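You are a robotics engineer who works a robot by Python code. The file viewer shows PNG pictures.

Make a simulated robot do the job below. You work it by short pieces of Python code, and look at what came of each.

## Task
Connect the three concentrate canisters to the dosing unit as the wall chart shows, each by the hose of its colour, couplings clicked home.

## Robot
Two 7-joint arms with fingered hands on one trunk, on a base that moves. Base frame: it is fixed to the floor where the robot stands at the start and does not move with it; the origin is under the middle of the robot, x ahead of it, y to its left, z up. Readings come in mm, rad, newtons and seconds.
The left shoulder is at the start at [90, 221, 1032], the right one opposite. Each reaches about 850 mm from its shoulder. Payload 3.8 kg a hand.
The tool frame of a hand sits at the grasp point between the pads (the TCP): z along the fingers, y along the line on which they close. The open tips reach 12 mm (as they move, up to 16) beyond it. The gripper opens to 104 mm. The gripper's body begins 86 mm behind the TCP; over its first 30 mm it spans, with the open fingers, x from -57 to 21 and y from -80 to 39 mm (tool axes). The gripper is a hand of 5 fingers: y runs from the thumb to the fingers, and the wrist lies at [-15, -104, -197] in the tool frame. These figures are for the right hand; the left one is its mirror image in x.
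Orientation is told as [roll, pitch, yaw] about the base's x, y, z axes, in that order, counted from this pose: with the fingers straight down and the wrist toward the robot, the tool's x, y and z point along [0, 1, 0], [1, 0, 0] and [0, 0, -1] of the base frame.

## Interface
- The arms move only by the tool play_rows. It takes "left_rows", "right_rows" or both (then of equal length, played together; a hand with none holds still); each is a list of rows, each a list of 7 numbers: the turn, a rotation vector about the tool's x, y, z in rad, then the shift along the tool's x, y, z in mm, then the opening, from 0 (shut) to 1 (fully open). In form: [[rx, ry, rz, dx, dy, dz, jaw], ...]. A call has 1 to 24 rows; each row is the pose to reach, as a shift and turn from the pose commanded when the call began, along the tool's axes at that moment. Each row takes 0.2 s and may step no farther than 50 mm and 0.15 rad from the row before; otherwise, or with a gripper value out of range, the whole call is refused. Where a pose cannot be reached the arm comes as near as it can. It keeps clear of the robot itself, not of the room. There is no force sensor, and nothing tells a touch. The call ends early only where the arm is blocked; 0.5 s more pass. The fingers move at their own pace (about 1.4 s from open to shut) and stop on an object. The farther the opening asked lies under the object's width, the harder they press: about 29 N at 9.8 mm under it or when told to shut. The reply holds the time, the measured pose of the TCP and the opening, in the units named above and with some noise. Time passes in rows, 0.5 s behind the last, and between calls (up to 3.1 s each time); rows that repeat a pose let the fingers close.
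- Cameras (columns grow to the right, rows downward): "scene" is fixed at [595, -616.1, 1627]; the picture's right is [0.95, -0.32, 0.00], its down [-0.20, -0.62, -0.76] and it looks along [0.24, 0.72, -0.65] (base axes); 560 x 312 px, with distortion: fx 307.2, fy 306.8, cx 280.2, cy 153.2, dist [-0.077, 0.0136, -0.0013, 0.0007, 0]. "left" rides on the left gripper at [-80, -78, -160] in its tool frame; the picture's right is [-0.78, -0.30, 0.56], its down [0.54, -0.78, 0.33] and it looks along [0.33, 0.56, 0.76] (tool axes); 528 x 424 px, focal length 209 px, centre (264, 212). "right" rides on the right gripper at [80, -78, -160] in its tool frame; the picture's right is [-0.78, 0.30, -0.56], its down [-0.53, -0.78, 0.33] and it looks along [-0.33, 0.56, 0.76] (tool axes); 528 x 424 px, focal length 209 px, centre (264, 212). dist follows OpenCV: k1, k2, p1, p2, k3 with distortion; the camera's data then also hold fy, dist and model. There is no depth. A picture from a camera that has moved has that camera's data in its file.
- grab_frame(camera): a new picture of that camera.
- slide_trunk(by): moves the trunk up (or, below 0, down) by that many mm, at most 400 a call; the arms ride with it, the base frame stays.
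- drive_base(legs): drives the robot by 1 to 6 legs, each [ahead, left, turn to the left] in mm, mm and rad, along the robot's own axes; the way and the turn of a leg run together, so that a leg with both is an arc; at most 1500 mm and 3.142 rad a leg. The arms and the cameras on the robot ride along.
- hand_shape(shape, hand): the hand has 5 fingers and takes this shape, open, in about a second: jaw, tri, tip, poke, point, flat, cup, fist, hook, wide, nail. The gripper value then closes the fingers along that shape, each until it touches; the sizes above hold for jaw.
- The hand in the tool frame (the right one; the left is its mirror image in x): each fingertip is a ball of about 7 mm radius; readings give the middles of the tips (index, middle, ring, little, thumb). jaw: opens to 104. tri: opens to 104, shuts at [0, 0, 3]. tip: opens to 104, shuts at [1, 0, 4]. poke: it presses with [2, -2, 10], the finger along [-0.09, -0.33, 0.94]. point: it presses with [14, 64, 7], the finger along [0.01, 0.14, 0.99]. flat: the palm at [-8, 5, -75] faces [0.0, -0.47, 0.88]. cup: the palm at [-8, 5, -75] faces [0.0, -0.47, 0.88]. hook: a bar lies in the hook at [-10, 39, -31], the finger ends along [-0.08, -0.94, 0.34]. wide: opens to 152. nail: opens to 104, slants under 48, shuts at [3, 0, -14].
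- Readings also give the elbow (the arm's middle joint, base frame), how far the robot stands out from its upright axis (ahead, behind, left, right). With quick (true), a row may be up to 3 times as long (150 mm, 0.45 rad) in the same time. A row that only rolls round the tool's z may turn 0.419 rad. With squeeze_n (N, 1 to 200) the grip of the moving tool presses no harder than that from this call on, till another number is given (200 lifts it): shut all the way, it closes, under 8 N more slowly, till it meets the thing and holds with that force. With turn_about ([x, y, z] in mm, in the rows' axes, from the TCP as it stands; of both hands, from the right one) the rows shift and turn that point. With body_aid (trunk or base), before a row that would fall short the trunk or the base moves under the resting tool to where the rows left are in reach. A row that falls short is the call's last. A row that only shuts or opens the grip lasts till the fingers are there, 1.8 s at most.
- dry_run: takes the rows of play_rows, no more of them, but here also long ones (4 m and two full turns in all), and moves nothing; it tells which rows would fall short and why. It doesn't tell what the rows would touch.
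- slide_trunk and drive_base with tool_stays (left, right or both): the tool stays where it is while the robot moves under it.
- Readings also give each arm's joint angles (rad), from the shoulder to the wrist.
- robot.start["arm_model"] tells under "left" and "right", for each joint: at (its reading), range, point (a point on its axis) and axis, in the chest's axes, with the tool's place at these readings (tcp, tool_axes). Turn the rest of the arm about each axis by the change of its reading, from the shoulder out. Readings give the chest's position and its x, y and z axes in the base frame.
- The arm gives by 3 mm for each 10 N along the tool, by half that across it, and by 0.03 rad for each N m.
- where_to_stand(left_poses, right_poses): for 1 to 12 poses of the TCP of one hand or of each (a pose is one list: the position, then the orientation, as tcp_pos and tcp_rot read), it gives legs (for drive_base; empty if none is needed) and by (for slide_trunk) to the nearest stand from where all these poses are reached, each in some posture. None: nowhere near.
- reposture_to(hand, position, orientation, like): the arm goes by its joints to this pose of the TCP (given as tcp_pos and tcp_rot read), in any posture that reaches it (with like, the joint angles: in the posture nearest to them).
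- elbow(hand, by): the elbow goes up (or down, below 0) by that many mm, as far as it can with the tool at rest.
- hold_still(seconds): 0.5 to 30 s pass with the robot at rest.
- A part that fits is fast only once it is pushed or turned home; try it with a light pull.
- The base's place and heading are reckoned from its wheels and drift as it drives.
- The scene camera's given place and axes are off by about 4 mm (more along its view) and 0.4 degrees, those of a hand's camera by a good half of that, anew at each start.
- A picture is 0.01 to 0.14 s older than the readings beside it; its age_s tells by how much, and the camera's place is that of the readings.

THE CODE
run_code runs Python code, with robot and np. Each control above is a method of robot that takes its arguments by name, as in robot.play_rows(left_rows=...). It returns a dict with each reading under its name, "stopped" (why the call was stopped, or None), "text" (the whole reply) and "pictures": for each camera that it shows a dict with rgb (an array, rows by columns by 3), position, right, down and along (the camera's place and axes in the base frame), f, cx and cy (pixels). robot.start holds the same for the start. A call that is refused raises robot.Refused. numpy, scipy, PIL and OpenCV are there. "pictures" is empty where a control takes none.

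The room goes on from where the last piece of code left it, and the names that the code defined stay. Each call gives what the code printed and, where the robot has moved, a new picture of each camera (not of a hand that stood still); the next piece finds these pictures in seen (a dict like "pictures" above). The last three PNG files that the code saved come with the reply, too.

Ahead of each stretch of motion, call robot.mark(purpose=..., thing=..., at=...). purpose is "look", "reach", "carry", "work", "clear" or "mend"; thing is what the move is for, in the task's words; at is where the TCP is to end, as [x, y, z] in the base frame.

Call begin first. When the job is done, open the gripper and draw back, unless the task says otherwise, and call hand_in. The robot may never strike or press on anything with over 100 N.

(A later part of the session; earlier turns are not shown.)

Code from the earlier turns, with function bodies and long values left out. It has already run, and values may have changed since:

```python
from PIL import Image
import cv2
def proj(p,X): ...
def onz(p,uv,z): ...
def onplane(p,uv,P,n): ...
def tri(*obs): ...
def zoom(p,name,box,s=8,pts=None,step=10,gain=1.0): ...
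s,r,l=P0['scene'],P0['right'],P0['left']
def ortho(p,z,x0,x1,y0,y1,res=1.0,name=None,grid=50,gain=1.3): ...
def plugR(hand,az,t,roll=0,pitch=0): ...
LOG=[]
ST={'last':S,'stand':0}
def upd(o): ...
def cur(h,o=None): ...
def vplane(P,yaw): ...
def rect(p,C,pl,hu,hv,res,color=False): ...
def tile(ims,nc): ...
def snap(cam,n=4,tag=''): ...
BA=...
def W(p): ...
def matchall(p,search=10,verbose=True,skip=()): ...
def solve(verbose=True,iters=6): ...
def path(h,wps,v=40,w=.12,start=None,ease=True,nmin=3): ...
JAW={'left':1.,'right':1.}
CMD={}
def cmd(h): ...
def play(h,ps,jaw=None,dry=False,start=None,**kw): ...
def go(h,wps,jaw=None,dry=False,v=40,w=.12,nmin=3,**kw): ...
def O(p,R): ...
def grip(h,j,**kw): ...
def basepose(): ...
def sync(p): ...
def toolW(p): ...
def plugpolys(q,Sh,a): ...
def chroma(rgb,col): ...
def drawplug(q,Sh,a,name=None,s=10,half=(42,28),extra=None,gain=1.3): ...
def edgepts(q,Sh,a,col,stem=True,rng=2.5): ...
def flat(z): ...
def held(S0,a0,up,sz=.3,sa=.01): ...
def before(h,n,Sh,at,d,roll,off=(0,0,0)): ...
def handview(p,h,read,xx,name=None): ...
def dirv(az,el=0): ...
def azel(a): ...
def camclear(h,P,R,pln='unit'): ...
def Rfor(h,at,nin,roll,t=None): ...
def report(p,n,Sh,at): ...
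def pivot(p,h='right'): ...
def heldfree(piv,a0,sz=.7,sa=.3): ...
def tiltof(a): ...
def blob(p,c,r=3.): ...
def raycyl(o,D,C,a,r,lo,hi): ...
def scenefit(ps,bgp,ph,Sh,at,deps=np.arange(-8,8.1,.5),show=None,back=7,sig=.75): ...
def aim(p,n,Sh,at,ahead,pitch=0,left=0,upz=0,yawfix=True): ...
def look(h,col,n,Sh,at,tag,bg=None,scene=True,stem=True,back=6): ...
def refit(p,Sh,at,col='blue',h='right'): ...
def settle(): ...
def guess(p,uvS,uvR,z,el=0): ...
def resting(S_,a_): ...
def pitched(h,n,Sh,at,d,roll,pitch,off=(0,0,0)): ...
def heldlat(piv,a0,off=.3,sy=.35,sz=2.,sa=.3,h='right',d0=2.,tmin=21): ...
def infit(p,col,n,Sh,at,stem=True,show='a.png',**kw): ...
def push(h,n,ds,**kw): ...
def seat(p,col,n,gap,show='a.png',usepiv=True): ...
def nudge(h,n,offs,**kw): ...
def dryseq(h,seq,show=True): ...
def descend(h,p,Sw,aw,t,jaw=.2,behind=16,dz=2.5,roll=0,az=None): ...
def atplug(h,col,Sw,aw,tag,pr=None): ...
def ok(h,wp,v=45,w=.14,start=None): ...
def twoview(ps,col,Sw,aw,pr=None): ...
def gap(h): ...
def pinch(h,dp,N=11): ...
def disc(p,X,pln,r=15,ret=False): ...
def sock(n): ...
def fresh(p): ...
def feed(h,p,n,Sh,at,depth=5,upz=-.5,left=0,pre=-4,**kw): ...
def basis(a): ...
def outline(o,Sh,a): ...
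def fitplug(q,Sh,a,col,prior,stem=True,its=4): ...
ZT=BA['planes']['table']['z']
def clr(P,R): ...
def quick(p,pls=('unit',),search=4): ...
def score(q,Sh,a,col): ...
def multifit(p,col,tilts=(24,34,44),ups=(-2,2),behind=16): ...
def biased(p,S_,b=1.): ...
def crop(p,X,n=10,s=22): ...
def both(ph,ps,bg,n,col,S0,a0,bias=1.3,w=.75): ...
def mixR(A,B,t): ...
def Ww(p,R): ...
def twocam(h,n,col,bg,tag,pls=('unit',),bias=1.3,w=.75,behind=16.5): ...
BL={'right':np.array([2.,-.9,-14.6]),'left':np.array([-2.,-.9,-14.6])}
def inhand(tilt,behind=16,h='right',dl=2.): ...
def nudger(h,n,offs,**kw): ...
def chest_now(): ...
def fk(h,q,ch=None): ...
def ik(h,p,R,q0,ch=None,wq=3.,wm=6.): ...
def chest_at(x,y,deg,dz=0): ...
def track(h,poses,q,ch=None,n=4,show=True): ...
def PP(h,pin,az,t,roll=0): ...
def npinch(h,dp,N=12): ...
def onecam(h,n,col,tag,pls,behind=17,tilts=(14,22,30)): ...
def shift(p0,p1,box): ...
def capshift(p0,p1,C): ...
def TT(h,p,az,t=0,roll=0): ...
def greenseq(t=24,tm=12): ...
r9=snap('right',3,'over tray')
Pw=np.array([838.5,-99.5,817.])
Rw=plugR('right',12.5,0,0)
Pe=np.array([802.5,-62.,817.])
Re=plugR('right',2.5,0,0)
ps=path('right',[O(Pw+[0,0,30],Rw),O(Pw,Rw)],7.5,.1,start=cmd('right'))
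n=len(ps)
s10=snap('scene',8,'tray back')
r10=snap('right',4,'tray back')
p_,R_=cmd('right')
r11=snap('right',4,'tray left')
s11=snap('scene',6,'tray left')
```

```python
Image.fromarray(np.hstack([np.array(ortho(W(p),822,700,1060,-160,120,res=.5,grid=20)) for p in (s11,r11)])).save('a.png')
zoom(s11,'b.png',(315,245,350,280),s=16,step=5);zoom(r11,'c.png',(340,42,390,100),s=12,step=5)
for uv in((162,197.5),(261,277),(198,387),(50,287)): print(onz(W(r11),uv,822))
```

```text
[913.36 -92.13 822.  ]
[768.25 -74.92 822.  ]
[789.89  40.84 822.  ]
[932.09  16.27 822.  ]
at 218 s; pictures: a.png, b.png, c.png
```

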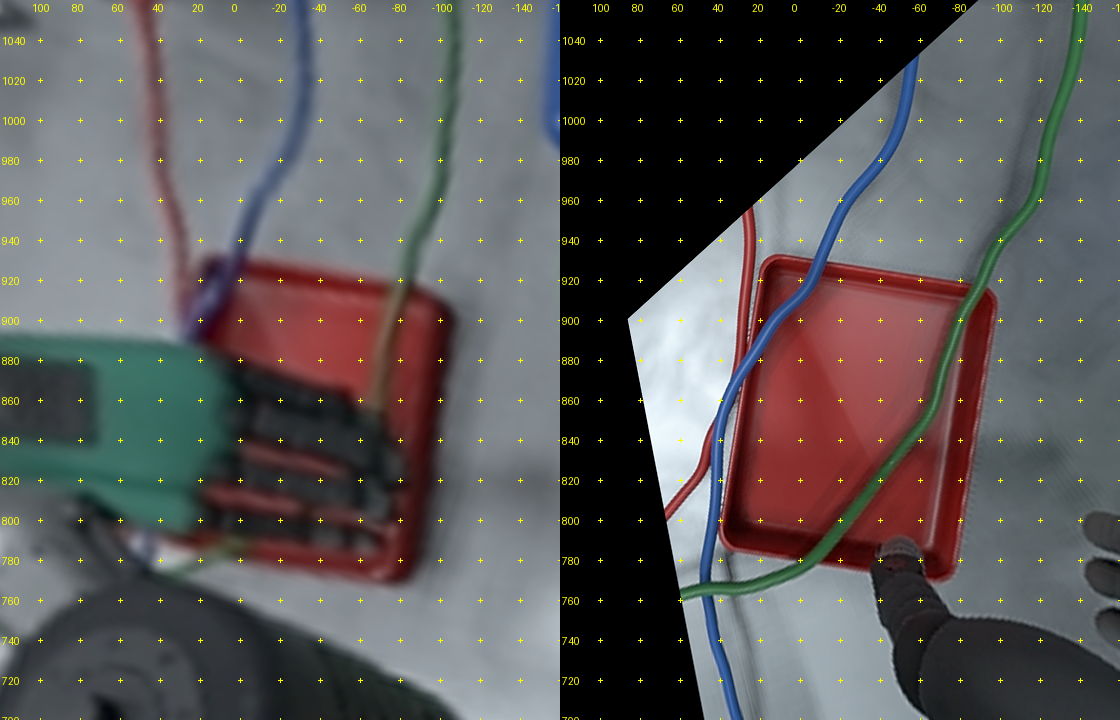

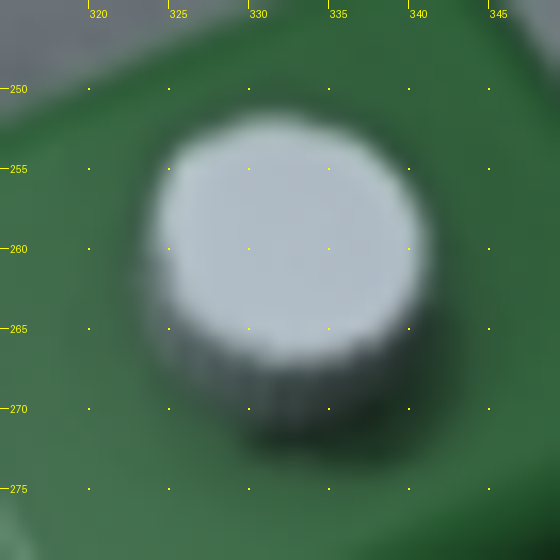

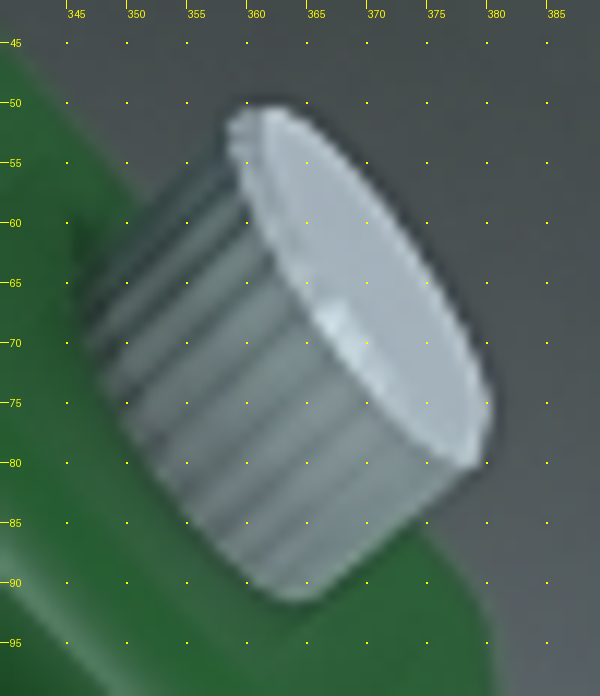

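```python
Cc,res=tri((W(s11),(332.6,259.4)),(W(r11),(370,65.3)));print(Cc,res,onz(W(s11),(332.6,259.4),988))
for uv in((240.5,146),(290,184),(214,130),(141,65)): print(onz(W(r11),uv,ZT+3))
sync(r11);P,R=toolW(r11);Rc=plugR('right',3.3,0,0);Pc=np.array([Cc[0]+1.5,Cc[1],982.8])
wpw=[(P+[0,-18,80],R),(np.array([816.,-165,1022]),Rc),(Pc+[0,12,42],Rc),(Pc+[0,0,22],Rc)]
wps=[O(*w) for w in wpw];assert ok('right',wps,v=36)
for p_,R_ in path('right',wps,36,.12,start=cmd('right')): print(Ww(p_,R_)[0].round(),end=' ')
robot.mark(purpose='reach',thing='green canister',at=[float(x) for x in O(Pc,Rc)[0]])
go('right',wps,v=36,jaw=.4)
r12=snap('right',3,'cap again');P,R=toolW(r12);print(P)
zoom(r12,'a.png',(180,170,330,320),s=6,gain=1.3,pts=[proj(W(r12),Cc+[20*np.cos(t),20*np.sin(t),0]) for t in np.arange(0,6.28,.3)])
```

```text
[ 819.88 -294.45  987.27] [[-0.2, 0.0], [-0.1, -0.3]] [ 820.01 -294.87  988.  ]
[ 875.66 -249.64  803.58]
[ 767.55 -256.53  803.58]
[ 921.05 -239.23  803.58]
[1043.31 -246.1   803.58]
11 every row is in reach
[813. -74. 901.] [813. -80. 934.] [813. -92. 966.] [ 813. -112.  993.] [ 815. -139. 1013.] [ 816. -171. 1022.] [ 818. -205. 1024.] [ 820. -239. 1024.] [ 821. -273. 1025.] [ 821. -291. 1014.] [ 821. -294. 1005.] right at [ 827.9 -288.2 1005.3] err [ 1.67 -1.21  0.5 ] rot err mrad [ 4.99  0.32 -0.88] w 58.9 elbow [504.8, -277.0, 1298.4]
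[ 822.92 -295.25 1005.04]
at 221 s; pictures: scene, right, a.png
```

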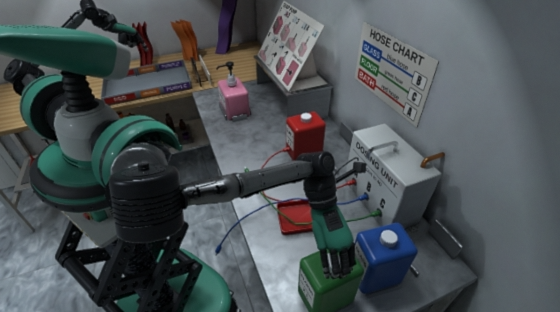

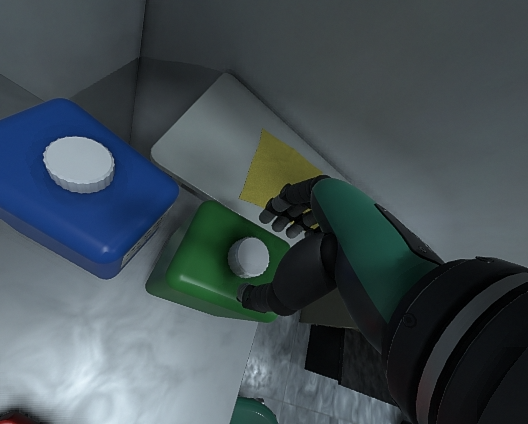

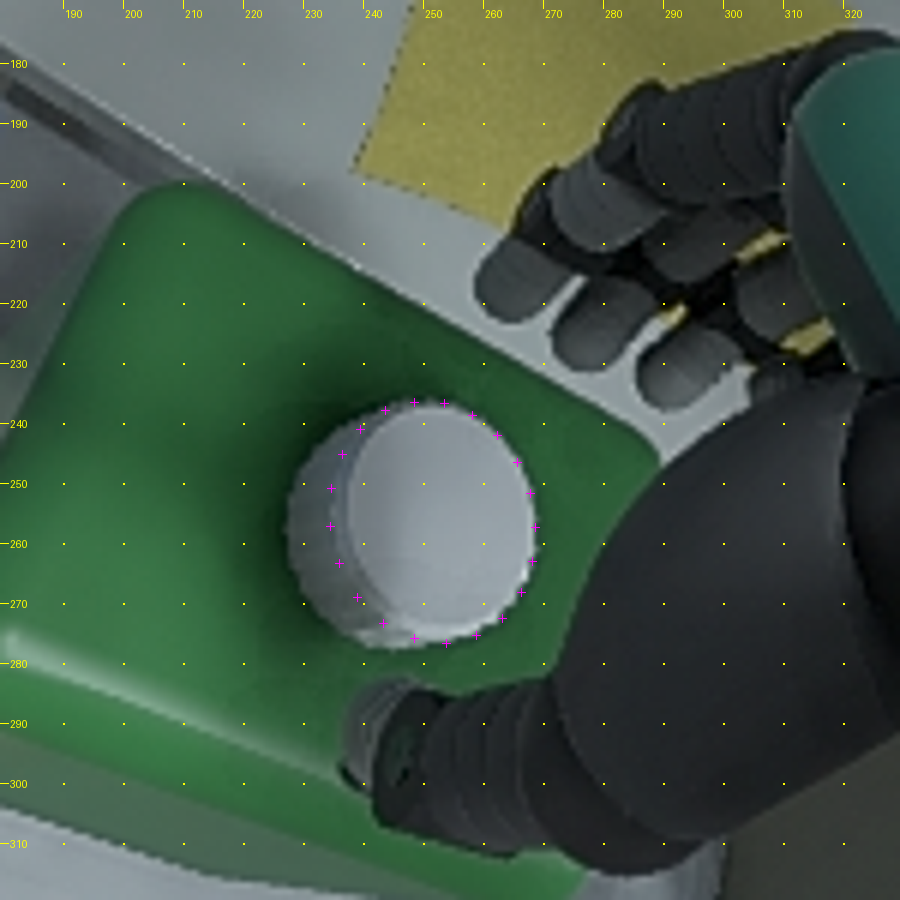

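```python
sync(r12);P,R=toolW(r12)
go('right',[O(Pc+[0,0,9],Rc),O(Pc,Rc)],v=9,jaw=.38);print('z',Ww(*cur('right'))[0])
dz=982.8-cur('right')[0][2]
if abs(dz)>1: p_,R_=cmd('right');play('right',[(p_+[0,0,dz],R_)])
grip('right',0,squeeze_n=200)
p0,R0=Ww(*cmd('right'));Ph_=np.array([915.5,-136,p0[2]]);up=np.array([0,0,17.])
wpw=[(np.array([823.,-235,p0[2]])+up,R0),(np.array([845.,-175,p0[2]])+up,R0),(np.array([893.,-160,p0[2]])+up,R0),(Ph_+up-[0,0,2],R0)]
wps=[O(*w) for w in wpw];assert ok('right',wps,v=18)
robot.mark(purpose='carry',thing='green canister back to its place',at=[float(x) for x in O(Ph_,R0)[0]])
p_,R_=cmd('right');play('right',[(p_+[0,0,z],R_) for z in (2,5,8.5,12.5,17)]);print(ST['last']['right_fingertips'])
if ST['last']['right_gripper_width']>19 and gap('right')>38:
    go('right',wps,v=18)
    p_,R_=cmd('right');play('right',[(p_-[0,0,z],R_) for z in (3.5,7.5,11,13.5,15.5)]);print(ST['last']['right_fingertips'])
s12=snap('scene',4,'can back');r12=snap('right',3,'can back')
```

```text
right at [ 825.4 -286.8  983.6] err [-0.83  0.19  0.8 ] rot err mrad [ 0.    0.   -0.88] w 57.0 elbow [510.4, -277.5, 1293.5]
z [ 820.55 -294.25  983.6 ]
right w 33.6 tips [[6.7, 24.5, 5.1], [-10.5, 23.2, 4.2], [-27.1, 17.5, 0.3], [-42.9, 18.9, -12.3], [0.0, -22.3, 1.4]] err [-0.63  0.29  0.5 ] t 223.5
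14 every row is in reach
right at [ 826.  -286.3 1000. ] err [-0.23  0.69  0.2 ] rot err mrad [ 1.26 -3.93  1.12] w 23.9 elbow [500.4, -275.5, 1299.7]
[[5.0, 23.7, 4.2], [-11.8, 23.1, 5.1], [-27.7, 14.7, -0.1], [-43.1, 16.4, -11.3], [1.0, -23.6, 3.0]]
right at [ 918.6 -127.9  997.8] err [-0.63 -0.02  0.  ] rot err mrad [-0.93 -1.06 -0.88] w 24.1 elbow [643.6, -231.5, 1248.2]
right at [ 917.8 -128.1  987.8] err [-1.43 -0.22  5.5 ] rot err mrad [-2.61 -6.18 -1.87] w 24.1 elbow [643.1, -225.8, 1257.1]
[[5.0, 23.7, 4.2], [-11.8, 23.1, 5.1], [-27.7, 14.7, -0.1], [-43.1, 16.4, -11.3], [1.0, -23.6, 3.0]]
at 230 s; pictures: scene, right
```

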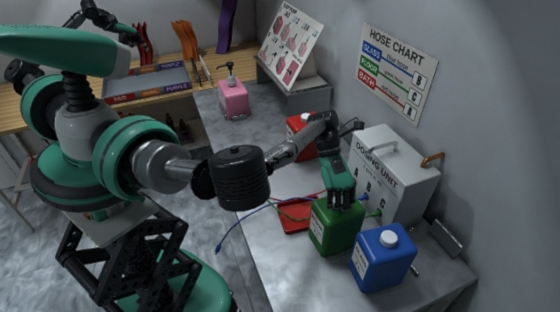

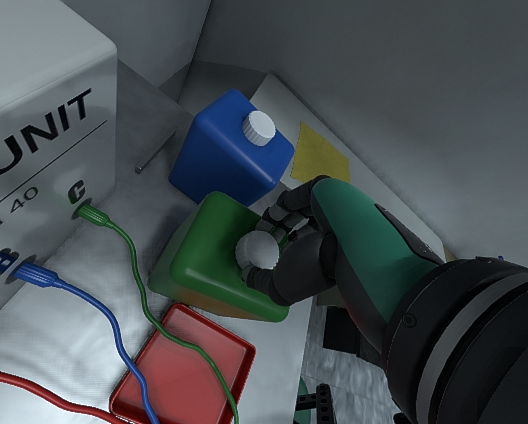

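```python
matchall(r12,5,skip=('red',));solve(False,iters=3)
zoom(r12,'a.png',(100,170,320,400),s=4.5,gain=1.7,step=20);zoom(s12,'b.png',(265,175,400,280),s=8,gain=1.5,step=20)
```

```text
161 right can back {'unit': 2}
at 230 s; pictures: a.png, b.png
```

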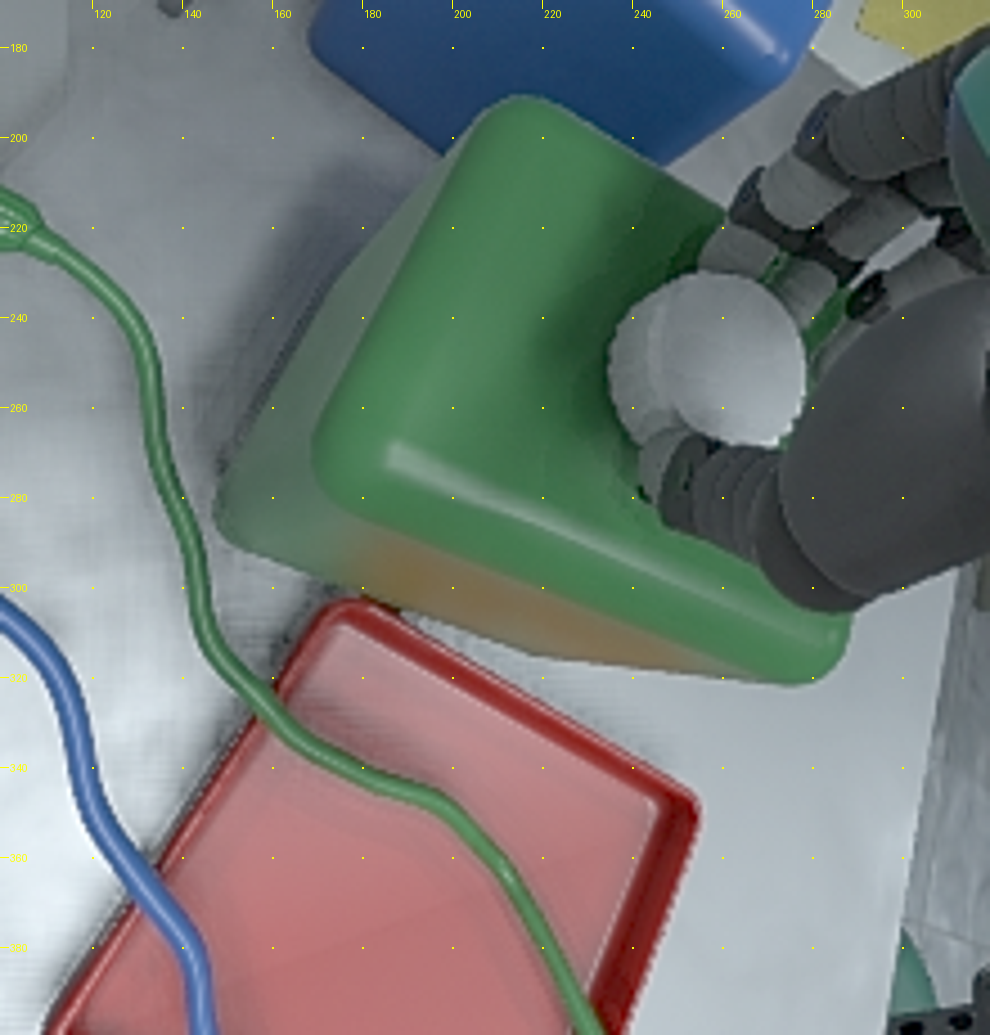

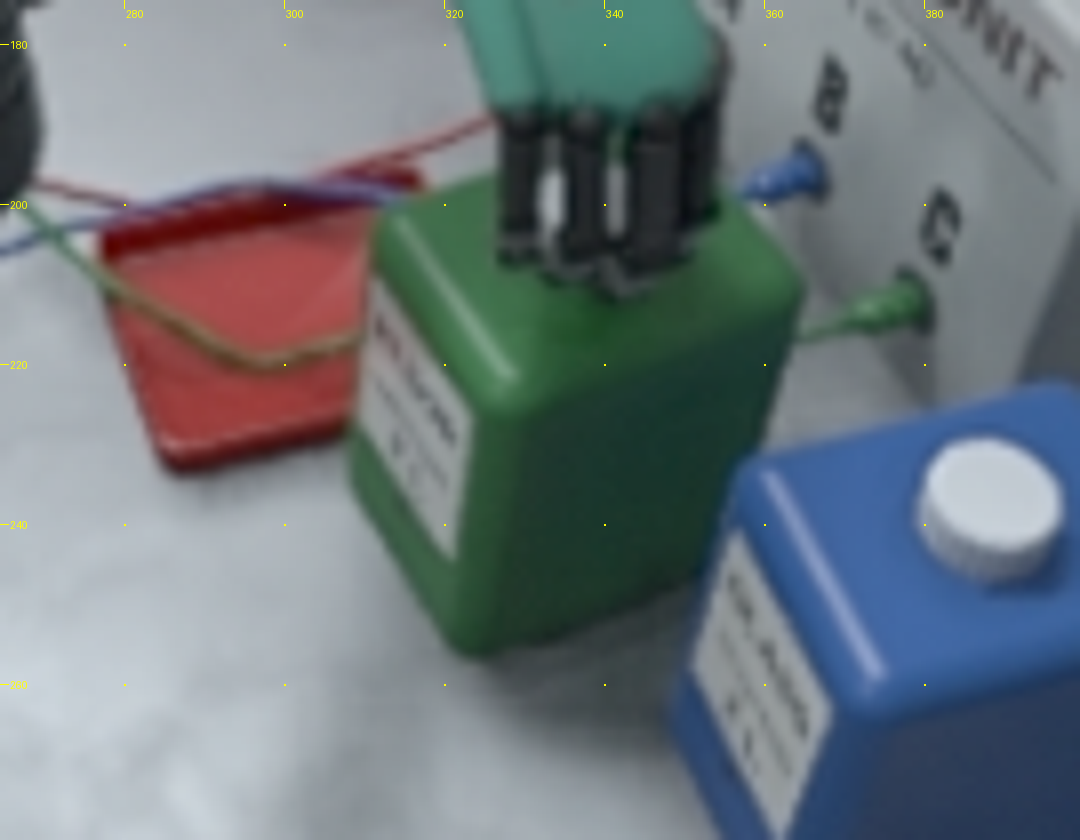

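```python
zoom(s12,'a.png',(205,195,285,265),s=12,gain=1.3,step=10)
zoom(r12,'b.png',(200,330,400,424),s=5,gain=1.5,step=20)
for uv in((222,404),(260,403),(298,400)): print(onz(W(r11),uv,ZT+4))
print(W(s12)['position'])
```

```text
[751.07  49.1  804.58]
[707.05  38.46 804.58]
[654.29  23.81 804.58]
[ 592.85 -611.57 1626.13]
at 230 s; pictures: a.png, b.png
```

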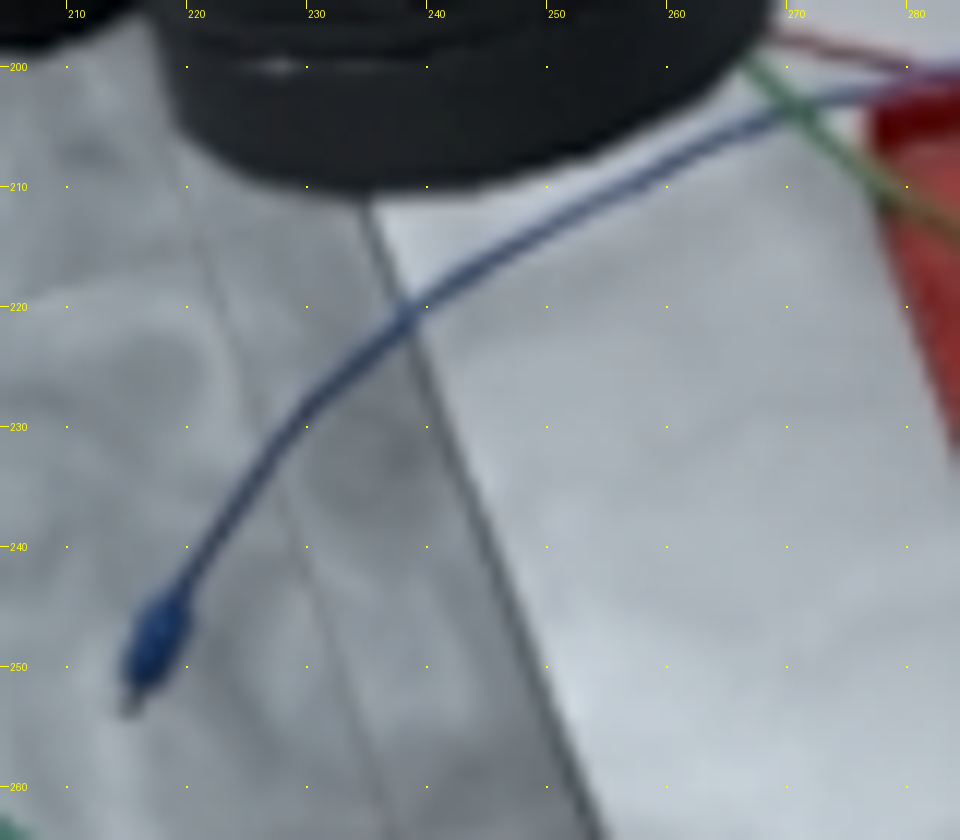

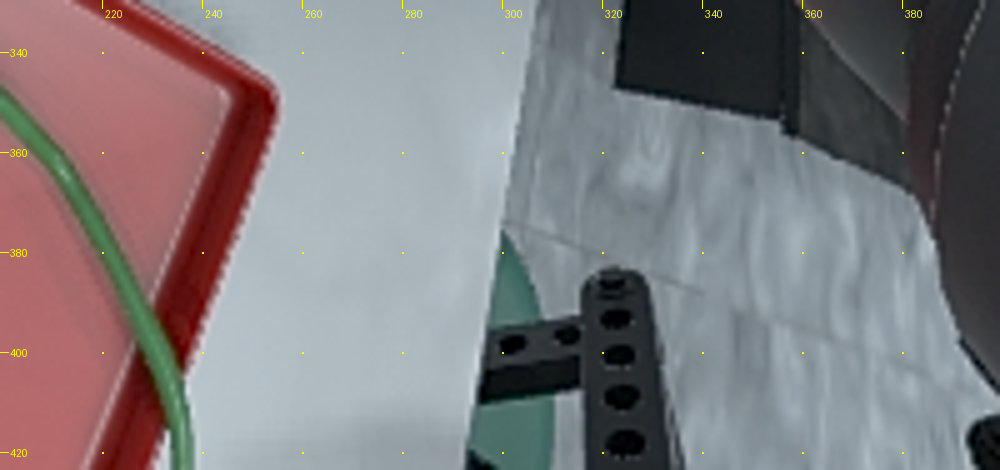

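```python
q=W(s12);E0=onz(q,(238.5,221),ZT+3);print('edge',E0)
for az in (190,200,210):
    n_=np.cross(dirv(az,0),[0,0,1.]);pts=[onplane(q,uv,E0,n_) for uv in((230,229),(224,237.5),(219.3,244.3),(216.3,251),(215.2,253.6))]
    print(az,np.round(pts).tolist(),azel(pts[3]-pts[2]),'len',np.linalg.norm(np.diff([E0]+pts,axis=0),axis=1).round())
def handfor(h,a,az,t):
    """tool axes for a plug along a, gripped with relative tilt t, pinch axis level and across azimuth az as near as may be"""
    y=np.cross(dirv(az,0),[0,0,1.])*(1 if h=='right' else -1);y=y-a*(y@a);y/=np.linalg.norm(y)
    at=inhand(t,h=h)[1];yt=np.array([0,1.,0]);A=np.array([at,yt,np.cross(at,yt)]).T;B=np.array([a,y,np.cross(a,y)]).T;return B@A.T
q0=np.array(ST['last']['right_joint angles'])
for azh in (-160,-140,-120):
    a=dirv(200,-55);Rg=handfor('right',a,azh,25);pin=np.array([590.,-5,715]);Pg=pin-Rg@BL['right'];print('hand az',azh,'cam',(Pg+Rg@[84,-84,-169]).round())
    seq=[TT('right',[880,-140,1040],0),TT('right',[720,-80,950],-70,0),(Pg+[-10,0,120],Rg),(Pg,Rg),PP('right',[600,-30,860],azh+10,5),PP('right',[680,-130,930],-100,22),PP('right',[760,-250,910],-45,25,8),PP('right',[880,-291,850],-3,26,15)]
    out=track('right',seq,q0,n=3)
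```

```text
edge [651.86  22.2  803.58]
code36:3: RuntimeWarning: invalid value encountered in arcsin
  def azel(a): return np.degrees([np.arctan2(a[1],a[0]),np.arcsin(a[2])])
190 [[620.0, 16.0, 781.0], [594.0, 12.0, 749.0], [574.0, 9.0, 723.0], [559.0, 6.0, 693.0], [553.0, 5.0, 680.0]] [-170.   nan] len [40. 41. 33. 34. 14.]
200 [[619.0, 10.0, 789.0], [594.0, 1.0, 764.0], [575.0, -6.0, 744.0], [560.0, -11.0, 718.0], [554.0, -13.0, 708.0]] [-160.   nan] len [38. 36. 29. 30. 12.]
210 [[619.0, 3.0, 798.0], [594.0, -11.0, 781.0], [575.0, -22.0, 767.0], [561.0, -30.0, 747.0], [556.0, -33.0, 739.0]] [-150.   nan] len [38. 33. 26. 26. 10.]
hand az -160 cam [ 479. -134.  808.]
[ 880. -140. 1040.] q [ 0.29  2.22 -0.41  1.88 -1.49  1.66 -0.83] err 0.0 margin 0.35 (j6) elbow [ 603. -212. 1331.] wrist [ 865.  -36. 1237.]
[720. -80. 950.] q [ 0.27  2.22 -0.59  2.12 -0.86  1.54  0.38] err 0.0 margin 0.31 (j6) elbow [ 606. -213. 1328.] wrist [ 813.  -30. 1147.]
[588.  -1. 823.] q [ 0.89  2.27 -2.13  2.51  0.41  0.37 -0.58] err 25.7 margin 0.00 (j4) elbow [ 502. -289. 1273.] wrist [ 558. -154.  978.]
[598.  -1. 703.] q [ 0.85  1.75 -2.22  2.27  1.48  0.46 -1.58] err 3.0 margin 0.00 (j4) elbow [ 610. -271. 1173.] wrist [ 553. -129.  882.]
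[600. -29. 845.] q [ 0.46  2.25 -1.27  2.45 -0.54  0.63  1.12] err 0.1 margin 0.05 (j4) elbow [ 572. -241. 1319.] wrist [ 680. -103. 1040.]
[ 678. -133.  916.] q [ 0.3   2.17 -0.8   2.15 -0.93  1.49  0.97] err 0.0 margin 0.19 (j4) elbow [ 608. -225. 1311.] wrist [ 797.  -65. 1093.]
[ 764. -252.  896.] q [ 0.75  2.22 -1.28  2.25 -1.82  1.4   0.28] err 0.0 margin 0.27 (j4) elbow [ 543. -269. 1294.] wrist [ 751. -128. 1081.]
[ 885. -288.  836.] q [ 0.7   2.11 -1.46  1.89 -2.12  0.71 -0.32] err 0.0 margin 0.35 (j4) elbow [ 568. -271. 1269.] wrist [ 788. -227. 1028.]
hand az -140 cam [ 519. -169.  790.]
[ 880. -140. 1040.] q [ 0.29  2.22 -0.41  1.88 -1.49  1.66 -0.83] err 0.0 margin 0.35 (j6) elbow [ 603. -212. 1331.] wrist [ 865.  -36. 1237.]
[720. -80. 950.] q [ 0.27  2.22 -0.59  2.12 -0.86  1.54  0.38] err 0.0 margin 0.31 (j6) elbow [ 606. -213. 1328.] wrist [ 813.  -30. 1147.]
[586.   2. 824.] q [ 0.8   2.23 -1.97  2.47  0.13  0.52 -0.31] err 0.1 margin 0.04 (j4) elbow [ 523. -282. 1279.] wrist [ 585. -157.  981.]
[596.   2. 704.] q [ 0.91  1.74 -2.22  2.11  0.63  0.53 -0.81] err 0.0 margin 0.15 (j4) elbow [ 610. -270. 1170.] wrist [ 595. -157.  861.]
[600. -29. 845.] q [ 0.23  2.22 -0.99  2.42 -0.6   0.74  1.01] err 0.1 margin 0.10 (j4) elbow [ 608. -216. 1321.] wrist [ 700.  -71. 1040.]
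[ 678. -133.  916.] q [ 0.22  2.22 -0.76  2.15 -0.88  1.44  0.93] err 0.0 margin 0.19 (j4) elbow [ 613. -211. 1324.] wrist [ 797.  -65. 1093.]
[ 764. -252.  896.] q [ 0.75  2.22 -1.28  2.25 -1.82  1.4   0.28] err 0.0 margin 0.27 (j4) elbow [ 543. -269. 1294.] wrist [ 751. -128. 1081.]
[ 885. -288.  836.] q [ 0.7   2.11 -1.46  1.89 -2.12  0.71 -0.32] err 0.0 margin 0.35 (j4) elbow [ 568. -271. 1269.] wrist [ 788. -227. 1028.]
hand az -120 cam [ 568. -191.  763.]
[ 880. -140. 1040.] q [ 0.29  2.22 -0.41  1.88 -1.49  1.66 -0.83] err 0.0 margin 0.35 (j6) elbow [ 603. -212. 1331.] wrist [ 865.  -36. 1237.]
[720. -80. 950.] q [ 0.27  2.22 -0.59  2.12 -0.86  1.54  0.38] err 0.0 margin 0.31 (j6) elbow [ 606. -213. 1328.] wrist [ 813.  -30. 1147.]
[583.   5. 825.] q [ 0.68  2.08 -1.82  2.28  0.03  0.83 -0.27] err 0.0 margin 0.23 (j4) elbow [ 568. -275. 1258.] wrist [ 634. -171.  952.]
[593.   5. 705.] q [ 0.71  1.64 -1.97  1.9   0.25  0.82 -0.52] err 0.0 margin 0.35 (j4) elbow [ 632. -255. 1150.] wrist [ 644. -171.  832.]
[599. -29. 845.] q [ 0.2   2.12 -0.85  2.41 -0.85  0.93  1.04] err 0.0 margin 0.11 (j4) elbow [ 624. -221. 1298.] wrist [ 709.  -35. 1040.]
[ 678. -133.  916.] q [ 0.22  2.22 -0.76  2.15 -0.88  1.44  0.93] err 0.0 margin 0.18 (j4) elbow [ 613. -211. 1324.] wrist [ 797.  -65. 1093.]
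[ 764. -252.  896.] q [ 0.75  2.22 -1.28  2.25 -1.82  1.4   0.28] err 0.0 margin 0.27 (j4) elbow [ 543. -269. 1294.] wrist [ 751. -128. 1081.]
[ 885. -288.  836.] q [ 0.7   2.11 -1.46  1.89 -2.12  0.71 -0.32] err 0.0 margin 0.35 (j4) elbow [ 568. -271. 1269.] wrist [ 788. -227. 1028.]
at 230 s; pictures: none, as the robot has not moved
```

```python
b=basepose();ch=chest_at(b[0],b[1],np.degrees(b[2]),150)
q1=ik('right',np.array([915.,-136,1138]),plugR('right',3,0,0),q0,ch)[0]
a=dirv(205,-52);Rg=handfor('right',a,-145,25);pin=np.array([567.,-20,752]);Pg=pin-Rg@BL['right']
seq=[PP('right',[800,80,1020],-45,3),PP('right',[737,243,809],-88,3),PP('right',[725,235,850],-70,3),PP('right',[690,170,880],-20,3),PP('right',[675,60,890],22,3),PP('right',[690,-90,880],58,3),PP('right',[730,-220,850],82,3),PP('right',[738,-250,809],86,3),
     PP('right',[720,-200,880],20,0),PP('right',[660,-110,880],-70,0),(Pg-Rg[:,2]*45,Rg),(Pg,Rg),PP('right',[590,-40,860],-135,0),PP('right',[660,-130,960],-100,22),PP('right',[760,-250,930],-45,25,8),PP('right',[880,-291,850],-3,26,15),PP('right',[905,-291,850],-3,30,15)]
out=track('right',seq,q1,ch,n=4)
zoom(s12,'a.png',(232,150,292,210),s=14,gain=1.3)
```

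```text
[ 798.   80. 1005.] q [-0.92  2.31  0.5   1.7  -1.02  1.52  0.37] err 0.0 margin 0.23 (j1) elbow [ 736.  -66. 1396.] wrist [ 854.  172. 1202.]
[736. 244. 794.] q [-1.15  2.57  0.36  1.71 -0.41  0.61  0.7 ] err 103.6 margin 0.00 (j1) elbow [ 746.   12. 1360.] wrist [ 790.  181. 1081.]
[724. 236. 835.] q [-1.15  2.57  0.46  1.71 -0.67  0.81  0.68] err 97.6 margin 0.00 (j2) elbow [ 745.   15. 1362.] wrist [ 783.  210. 1099.]
[689. 170. 865.] q [-1.15  2.57  0.53  1.93 -1.26  1.08  0.45] err 74.0 margin 0.00 (j1) elbow [ 745.   16. 1363.] wrist [ 708.  218. 1106.]
[674.  59. 875.] q [-1.15  2.57  0.34  2.25 -1.91  1.19  0.36] err 39.5 margin 0.00 (j1) elbow [ 746.   12. 1360.] wrist [ 620.  137. 1083.]
[690. -92. 865.] q [-1.15  2.49 -0.26  2.38 -2.86  1.17  0.39] err 11.1 margin 0.00 (j5) elbow [ 749.  -27. 1352.] wrist [ 593.  -43. 1063.]
[ 731. -221.  835.] q [ 1.87  2.57 -2.51  1.98 -2.86  0.39 -2.04] err 73.7 margin 0.00 (j5) elbow [ 384. -296. 1247.] wrist [ 625. -232. 1032.]
[ 739. -251.  794.] q [ 2.02  2.57 -2.57  1.75 -2.52  0.26 -2.51] err 1.7 margin 0.00 (j2) elbow [ 392. -288. 1214.] wrist [ 634. -270.  992.]
[ 718. -202.  865.] q [-0.17  1.88 -0.96  2.18 -2.53  1.06 -0.11] err 19.2 margin 0.00 (j5) elbow [ 660. -225. 1371.] wrist [ 669. -109. 1063.]
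[ 658. -108.  865.] q [ 0.02  1.68 -0.82  1.99 -1.43  1.21  0.55] err 0.0 margin 0.36 (j4) elbow [ 653. -239. 1320.] wrist [ 751.  -59. 1063.]
[557. -28. 780.] q [-0.05  1.5  -1.44  1.93  1.    0.57 -1.17] err 0.0 margin 0.52 (j4) elbow [ 630. -252. 1262.] wrist [ 554. -170.  953.]
[573. -14. 740.] q [ 0.01  1.37 -1.43  1.78  0.91  0.53 -1.06] err 0.0 margin 0.62 (j4) elbow [ 624. -245. 1225.] wrist [ 569. -156.  913.]
[591. -38. 845.] q [-0.37  1.82 -0.76  2.12 -0.55  0.4   0.74] err 0.0 margin 0.40 (j4) elbow [ 668. -221. 1349.] wrist [ 675. -101. 1043.]
[ 658. -133.  946.] q [-0.49  2.22 -0.5   2.05 -0.79  0.99  0.84] err 0.0 margin 0.35 (j2) elbow [ 697. -141. 1433.] wrist [ 777.  -65. 1123.]
[ 764. -252.  916.] q [-0.54  2.22 -0.68  2.03 -1.74  0.74  0.68] err 0.0 margin 0.35 (j2) elbow [ 700. -143. 1426.] wrist [ 751. -128. 1101.]
[ 885. -288.  836.] q [-0.7   1.85 -0.57  1.56 -2.51  0.44  0.45] err 0.0 margin 0.35 (j5) elbow [ 683. -206. 1340.] wrist [ 788. -227. 1028.]
[ 911. -289.  837.] q [-0.62  1.75 -0.53  1.49 -2.51  0.5   0.35] err 0.0 margin 0.35 (j5) elbow [ 669. -223. 1323.] wrist [ 802. -224. 1021.]
at 230 s; pictures: a.png
```

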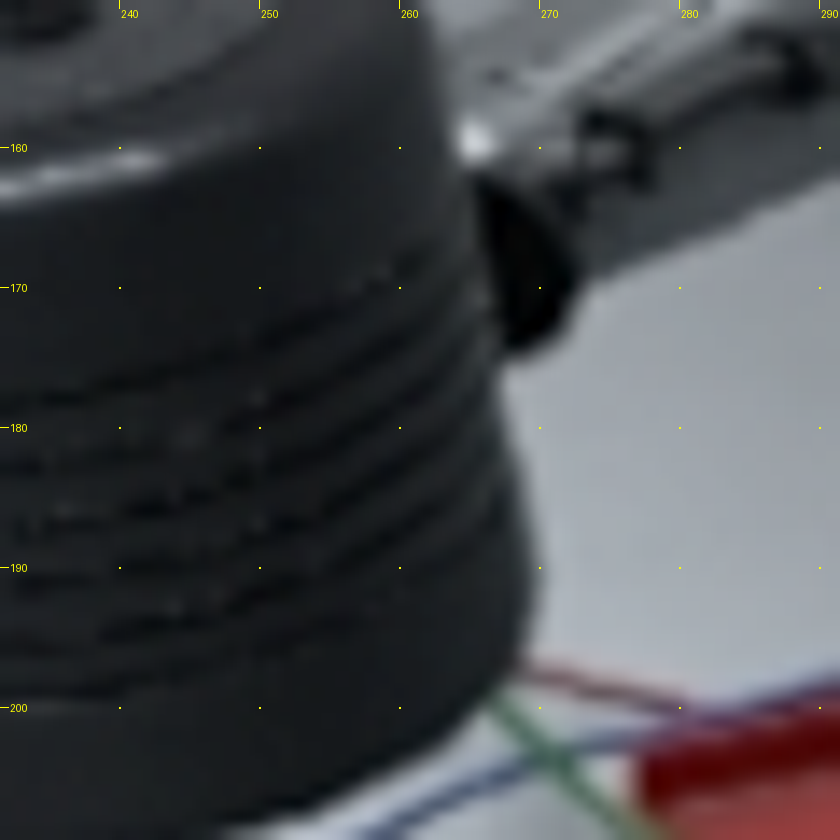

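```python
seq=[PP('right',[737,243,809],-88,3),PP('right',[725,235,850],-70,3),PP('right',[700,170,880],-25,3),PP('right',[695,60,885],10,3),PP('right',[710,-90,875],30,3),PP('right',[745,-220,845],40,3),PP('right',[750,-245,809],40,3),
     PP('right',[720,-200,880],-10,0),PP('right',[660,-110,880],-70,0),(Pg-Rg[:,2]*45,Rg),(Pg,Rg),PP('right',[590,-40,860],-135,0),PP('right',[660,-130,960],-100,22),PP('right',[760,-250,930],-45,25,8),PP('right',[880,-291,850],-3,26,15),PP('right',[905,-291,850],-3,30,15)]
for dz in (0,70):
    ch=chest_at(b[0],b[1],np.degrees(b[2]),dz);print('trunk',dz)
    q1=ik('right',*seq[0],np.array([1.7,.6,-2.1,1.4,-.8,1.5,1.2]),ch)[0]
    out=track('right',seq,q1,ch,n=4)
```

```text
trunk 0
[736. 244. 794.] q [ 1.69  0.68 -2.08  1.41 -0.86  1.35  1.11] err 0.0 margin 0.48 (j3) elbow [ 750.   -2. 1148.] wrist [840. 273. 991.]
[724. 236. 835.] q [ 1.78  0.67 -2.08  1.51 -0.92  1.5   0.98] err 0.0 margin 0.48 (j3) elbow [ 750.    3. 1170.] wrist [ 813.  295. 1032.]
[699. 170. 865.] q [ 1.97  0.72 -2.19  1.91 -1.18  1.66  0.58] err 0.0 margin 0.35 (j6) elbow [ 748.  -17. 1211.] wrist [ 720.  275. 1062.]
[694.  59. 870.] q [ 2.05  1.14 -2.3   2.41 -1.72  1.84  0.18] err 0.1 margin 0.10 (j4) elbow [ 725. -137. 1194.] wrist [ 651.  157. 1066.]
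[709. -91. 860.] q [ 0.25  2.05 -0.81  2.51 -2.12  1.38 -0.45] err 32.9 margin 0.00 (j4) elbow [ 627. -229. 1281.] wrist [ 679.   -2. 1048.]
[ 745. -221.  830.] q [ 0.91  2.32 -1.73  2.41 -2.66  0.92 -0.83] err 26.1 margin 0.00 (j4) elbow [ 498. -284. 1285.] wrist [ 658. -158. 1027.]
[ 750. -246.  794.] q [ 1.15  2.28 -1.97  2.28 -2.74  0.91 -0.92] err 0.1 margin 0.12 (j5) elbow [ 484. -302. 1240.] wrist [ 663. -183.  991.]
[ 718. -201.  865.] q [ 0.87  2.17 -1.39  2.36 -1.92  1.49 -0.37] err 0.0 margin 0.13 (j4) elbow [ 543. -280. 1269.] wrist [ 721.  -95. 1063.]
[ 658. -108.  865.] q [ 1.03  1.99 -1.4   2.29 -1.3   1.6   0.56] err 0.0 margin 0.18 (j4) elbow [ 573. -283. 1224.] wrist [ 752.  -59. 1063.]
[557. -28. 780.] q [ 0.93  2.2  -2.22  2.42  0.06  0.4  -0.37] err 0.0 margin 0.09 (j4) elbow [ 514. -293. 1255.] wrist [ 554. -170.  953.]
[573. -14. 740.] q [ 0.92  1.97 -2.22  2.31  0.44  0.36 -0.68] err 0.0 margin 0.12 (j4) elbow [ 566. -288. 1214.] wrist [ 569. -156.  913.]
[591. -38. 845.] q [ 0.62  2.24 -1.37  2.47 -0.76  0.75  1.05] err 0.1 margin 0.04 (j4) elbow [ 553. -259. 1305.] wrist [ 675. -101. 1043.]
[ 658. -133.  946.] q [ 0.54  2.2  -0.9   2.24 -0.95  1.6   1.03] err 0.0 margin 0.10 (j4) elbow [ 574. -246. 1309.] wrist [ 777.  -65. 1123.]
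[ 764. -252.  916.] q [ 1.03  2.23 -1.39  2.26 -1.87  1.57  0.2 ] err 0.0 margin 0.25 (j4) elbow [ 515. -290. 1263.] wrist [ 751. -128. 1101.]
[ 885. -288.  836.] q [ 0.98  2.11 -1.61  1.89 -2.16  0.82 -0.42] err 0.0 margin 0.31 (j4) elbow [ 546. -289. 1243.] wrist [ 788. -227. 1028.]
[ 911. -289.  837.] q [ 1.    2.05 -1.61  1.83 -2.22  0.81 -0.34] err 0.0 margin 0.47 (j2) elbow [ 557. -288. 1231.] wrist [ 802. -224. 1021.]
trunk 70
[736. 244. 794.] q [ 1.54  0.59 -2.1   1.24 -0.86  1.28  1.01] err 0.0 margin 0.47 (j3) elbow [ 743.   21. 1179.] wrist [840. 273. 991.]
[724. 236. 835.] q [ 1.65  0.59 -2.12  1.38 -0.95  1.41  0.9 ] err 0.0 margin 0.45 (j3) elbow [ 747.   24. 1206.] wrist [ 813.  295. 1032.]
[699. 170. 865.] q [ 1.8   0.66 -2.22  1.81 -1.29  1.56  0.57] err 0.0 margin 0.35 (j3) elbow [ 750.    2. 1242.] wrist [ 720.  275. 1062.]
[694.  59. 870.] q [ 1.77  1.08 -2.26  2.29 -1.89  1.74  0.22] err 0.0 margin 0.22 (j4) elbow [ 734. -118. 1227.] wrist [ 651.  157. 1066.]
[709. -91. 860.] q [ 0.49  1.83 -1.28  2.51 -2.55  1.46 -0.32] err 0.1 margin 0.00 (j4) elbow [ 627. -255. 1280.] wrist [ 635.  -14. 1056.]
[ 745. -221.  830.] q [ 1.2   2.14 -2.08  2.26 -2.84  0.99 -0.79] err 0.1 margin 0.02 (j5) elbow [ 515. -303. 1285.] wrist [ 658. -158. 1027.]
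[ 750. -246.  794.] q [ 1.51  2.18 -2.32  2.11 -2.86  0.94 -0.94] err 3.9 margin 0.00 (j5) elbow [ 493. -311. 1241.] wrist [ 668. -184.  993.]
[ 718. -201.  865.] q [ 1.05  1.98 -1.7   2.25 -2.09  1.47 -0.28] err 0.1 margin 0.17 (j5) elbow [ 570. -286. 1284.] wrist [ 721.  -95. 1063.]
[ 658. -108.  865.] q [ 1.17  1.85 -1.71  2.18 -1.44  1.49  0.57] err 0.0 margin 0.29 (j4) elbow [ 598. -277. 1255.] wrist [ 751.  -59. 1063.]
[557. -28. 780.] q [ 0.8   1.82 -2.22  2.21  0.77  0.46 -1.02] err 0.0 margin 0.28 (j4) elbow [ 598. -276. 1261.] wrist [ 554. -170.  953.]
[573. -14. 740.] q [ 0.81  1.64 -2.22  2.08  0.95  0.49 -1.11] err 0.0 margin 0.33 (j4) elbow [ 627. -260. 1220.] wrist [ 569. -156.  913.]
[591. -38. 845.] q [-0.28  2.19 -0.86  2.33 -0.    0.43  0.33] err 0.0 margin 0.18 (j4) elbow [ 672. -172. 1364.] wrist [ 675. -101. 1043.]
[ 658. -133.  946.] q [ 0.05  2.22 -0.74  2.18 -0.89  1.26  0.93] err 0.0 margin 0.22 (j4) elbow [ 634. -194. 1391.] wrist [ 777.  -65. 1123.]
[ 764. -252.  916.] q [ 0.17  2.22 -1.03  2.18 -1.76  1.06  0.45] err 0.0 margin 0.32 (j4) elbow [ 616. -212. 1389.] wrist [ 751. -128. 1101.]
[ 885. -288.  836.] q [ 0.08  1.98 -1.16  1.77 -2.31  0.51  0.11] err 0.0 margin 0.39 (j2) elbow [ 640. -232. 1323.] wrist [ 788. -227. 1028.]
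[ 911. -289.  837.] q [ 0.11  1.92 -1.13  1.71 -2.37  0.54  0.16] err 0.0 margin 0.50 (j5) elbow [ 642. -236. 1309.] wrist [ 802. -224. 1021.]
at 230 s; pictures: none, as the robot has not moved
```

```python
robot.mark(purpose='clear',thing='green canister',at=[float(x) for x in cur('right')[0]+[0,0,70]])
p_,R_=cmd('right');play('right',[(p_+[0,0,3],R_),(p_+[0,0,4.5],R_),(p_+[0,0,5],R_)],jaw=[.2,.34,.42])
o=upd(robot.slide_trunk(by=70));CMD.clear();print(o['right_tcp_pos'],o['chest position'],o['stopped'])
o=upd(robot.hand_shape(shape='nail',hand='right'));JAW['right']=1.
r13=snap('right',3,'above can');s13=snap('scene',6,'above can');matchall(r13,5,skip=('red',));solve(False,iters=3);print(BA['noise'][r13['i']])
ims=[]
for p in (LOG[1],LOG[2]):
    if p['cam']=='right': zoom(p,'a.png',(0,0,528,424),s=2,step=50,gain=1.3)
print([(p['i'],p['cam'],p['tag']) for p in LOG[:28]])
zoom(s13,'b.png',(265,175,420,305),s=7,gain=1.5,step=20)
```

```text
right at [ 918.4 -126.5  988.4] err [-0.83  1.38  1.1 ] rot err mrad [-0.68 -5.05 -0.88] w 62.4 elbow [644.7, -225.2, 1255.6]
[919.1, -127.5, 1057.6] [275.9, 121.3, 1238.7] None
162 right above can {'unit': 5}
[ 0.49  0.07  0.24 -0.   -0.   -0.  ]
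[(0, 'scene', 'start'), (1, 'right', 'start'), (2, 'left', 'start'), (3, 'scene', 'up'), (4, 'left', 'up'), (5, 'right', 'up'), (6, 'scene', 'st1'), (7, 'left', 'st1'), (8, 'right', 'st1'), (9, 'right', 'can'), (10, 'scene', 'can'), (11, 'right', 'gripped'), (12, 'right', 'lift'), (13, 'scene', 'lift'), (14, 'right', 'cap'), (15, 'scene', 'cap'), (16, 'right', 'cap'), (17, 'right', 'caplift'), (18, 'scene', 'caplift'), (19, 'right', 'cap'), (20, 'right', 'caplift'), (21, 'scene', 'caplift'), (22, 'right', 'aside'), (23, 'scene', 'aside'), (24, 'right', 'left can'), (25, 'scene', 'aside2'), (26, 'right', 'st2'), (27, 'left', 'st2')]
at 236 s; pictures: scene, right, left, a.png, b.png
```

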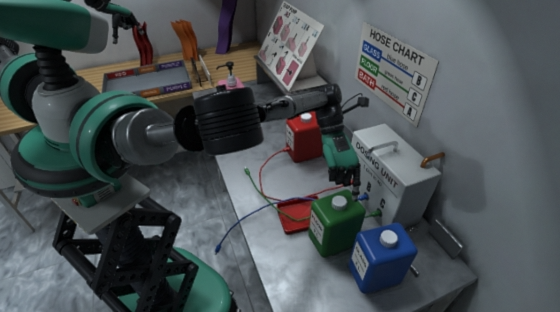

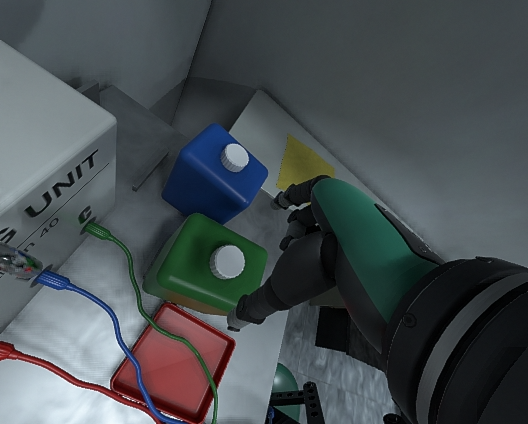

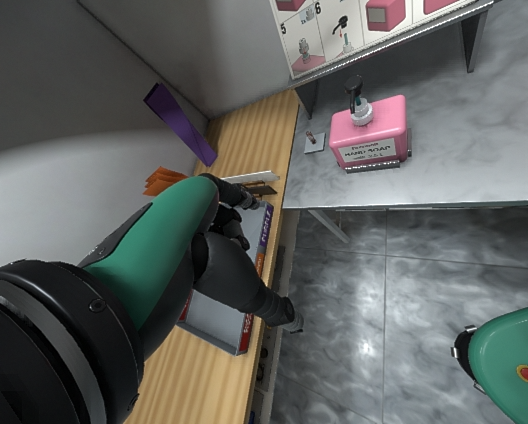

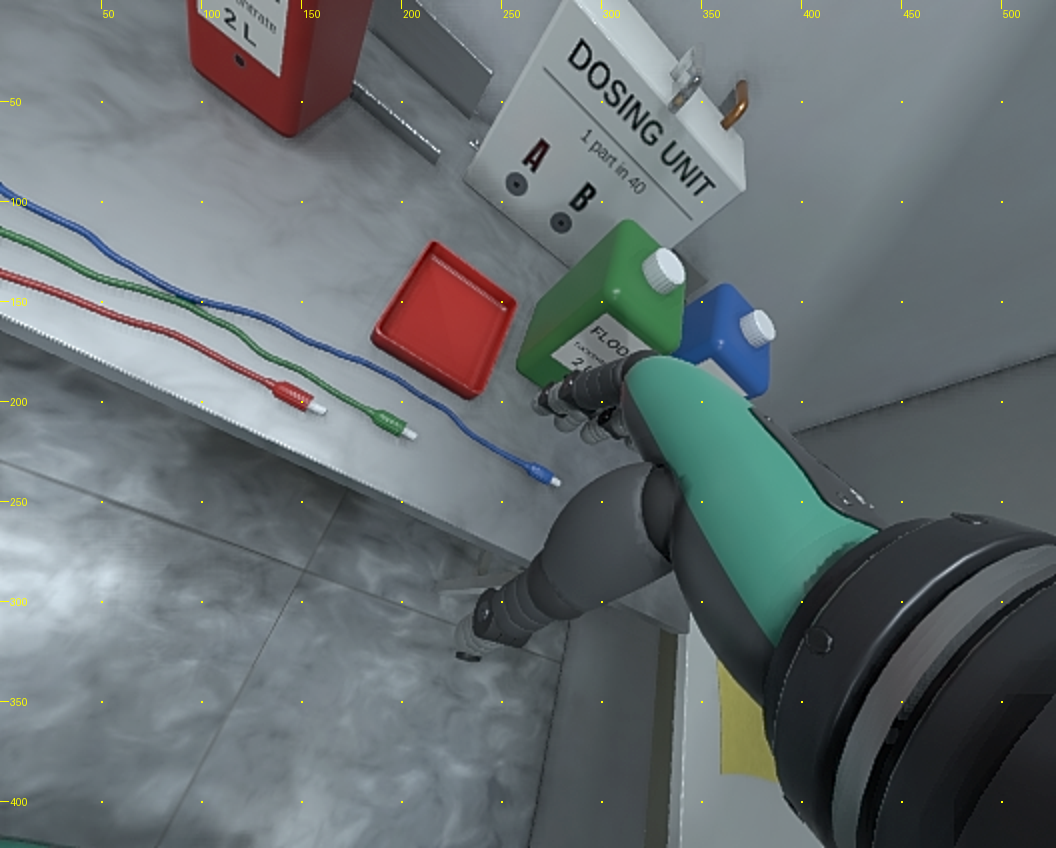

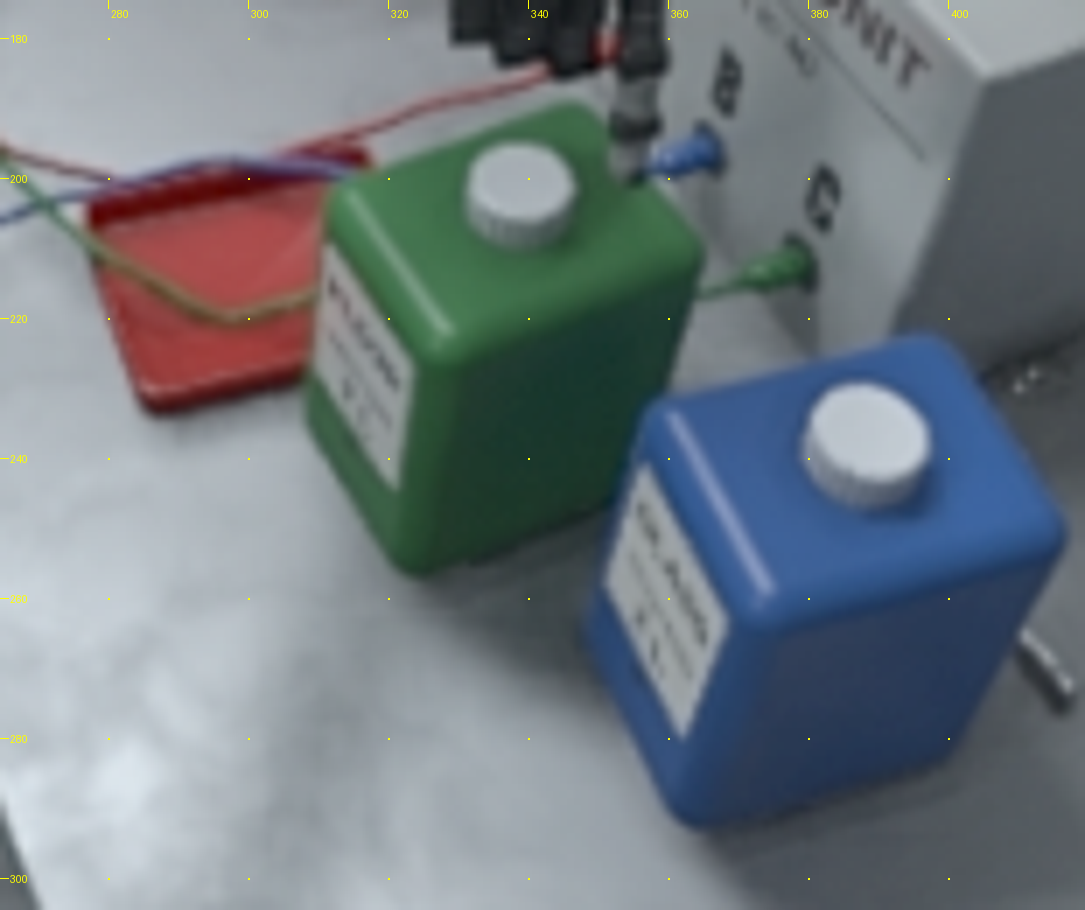

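```python
zoom(r13,'a.png',(250,390,310,424),s=14,gain=1.8,step=5)
Xb=np.array([912.,-283,850]);ims=[]
for p in LOG:
    if p['cam']=='scene': continue
    q=W(p)
    if q['position'][0]<880 and (Xb-q['position'])@q['along']>50:
        u=proj(q,Xb)
        if 10<u[0]<518 and 10<u[1]<414:
            I,_=rect(q,Xb+[0,0,35],vplane(Xb,-3),60,85,1.,color=True);I=np.ascontiguousarray((255*(I/255.)**.65).astype(np.uint8));cv2.putText(I,str(p['i']),(2,12),0,.45,(255,255,0));ims.append(I)
print(len(ims));Image.fromarray(tile(ims,9)).save('b.png')
```

```text
5
at 236 s; pictures: a.png, b.png
```

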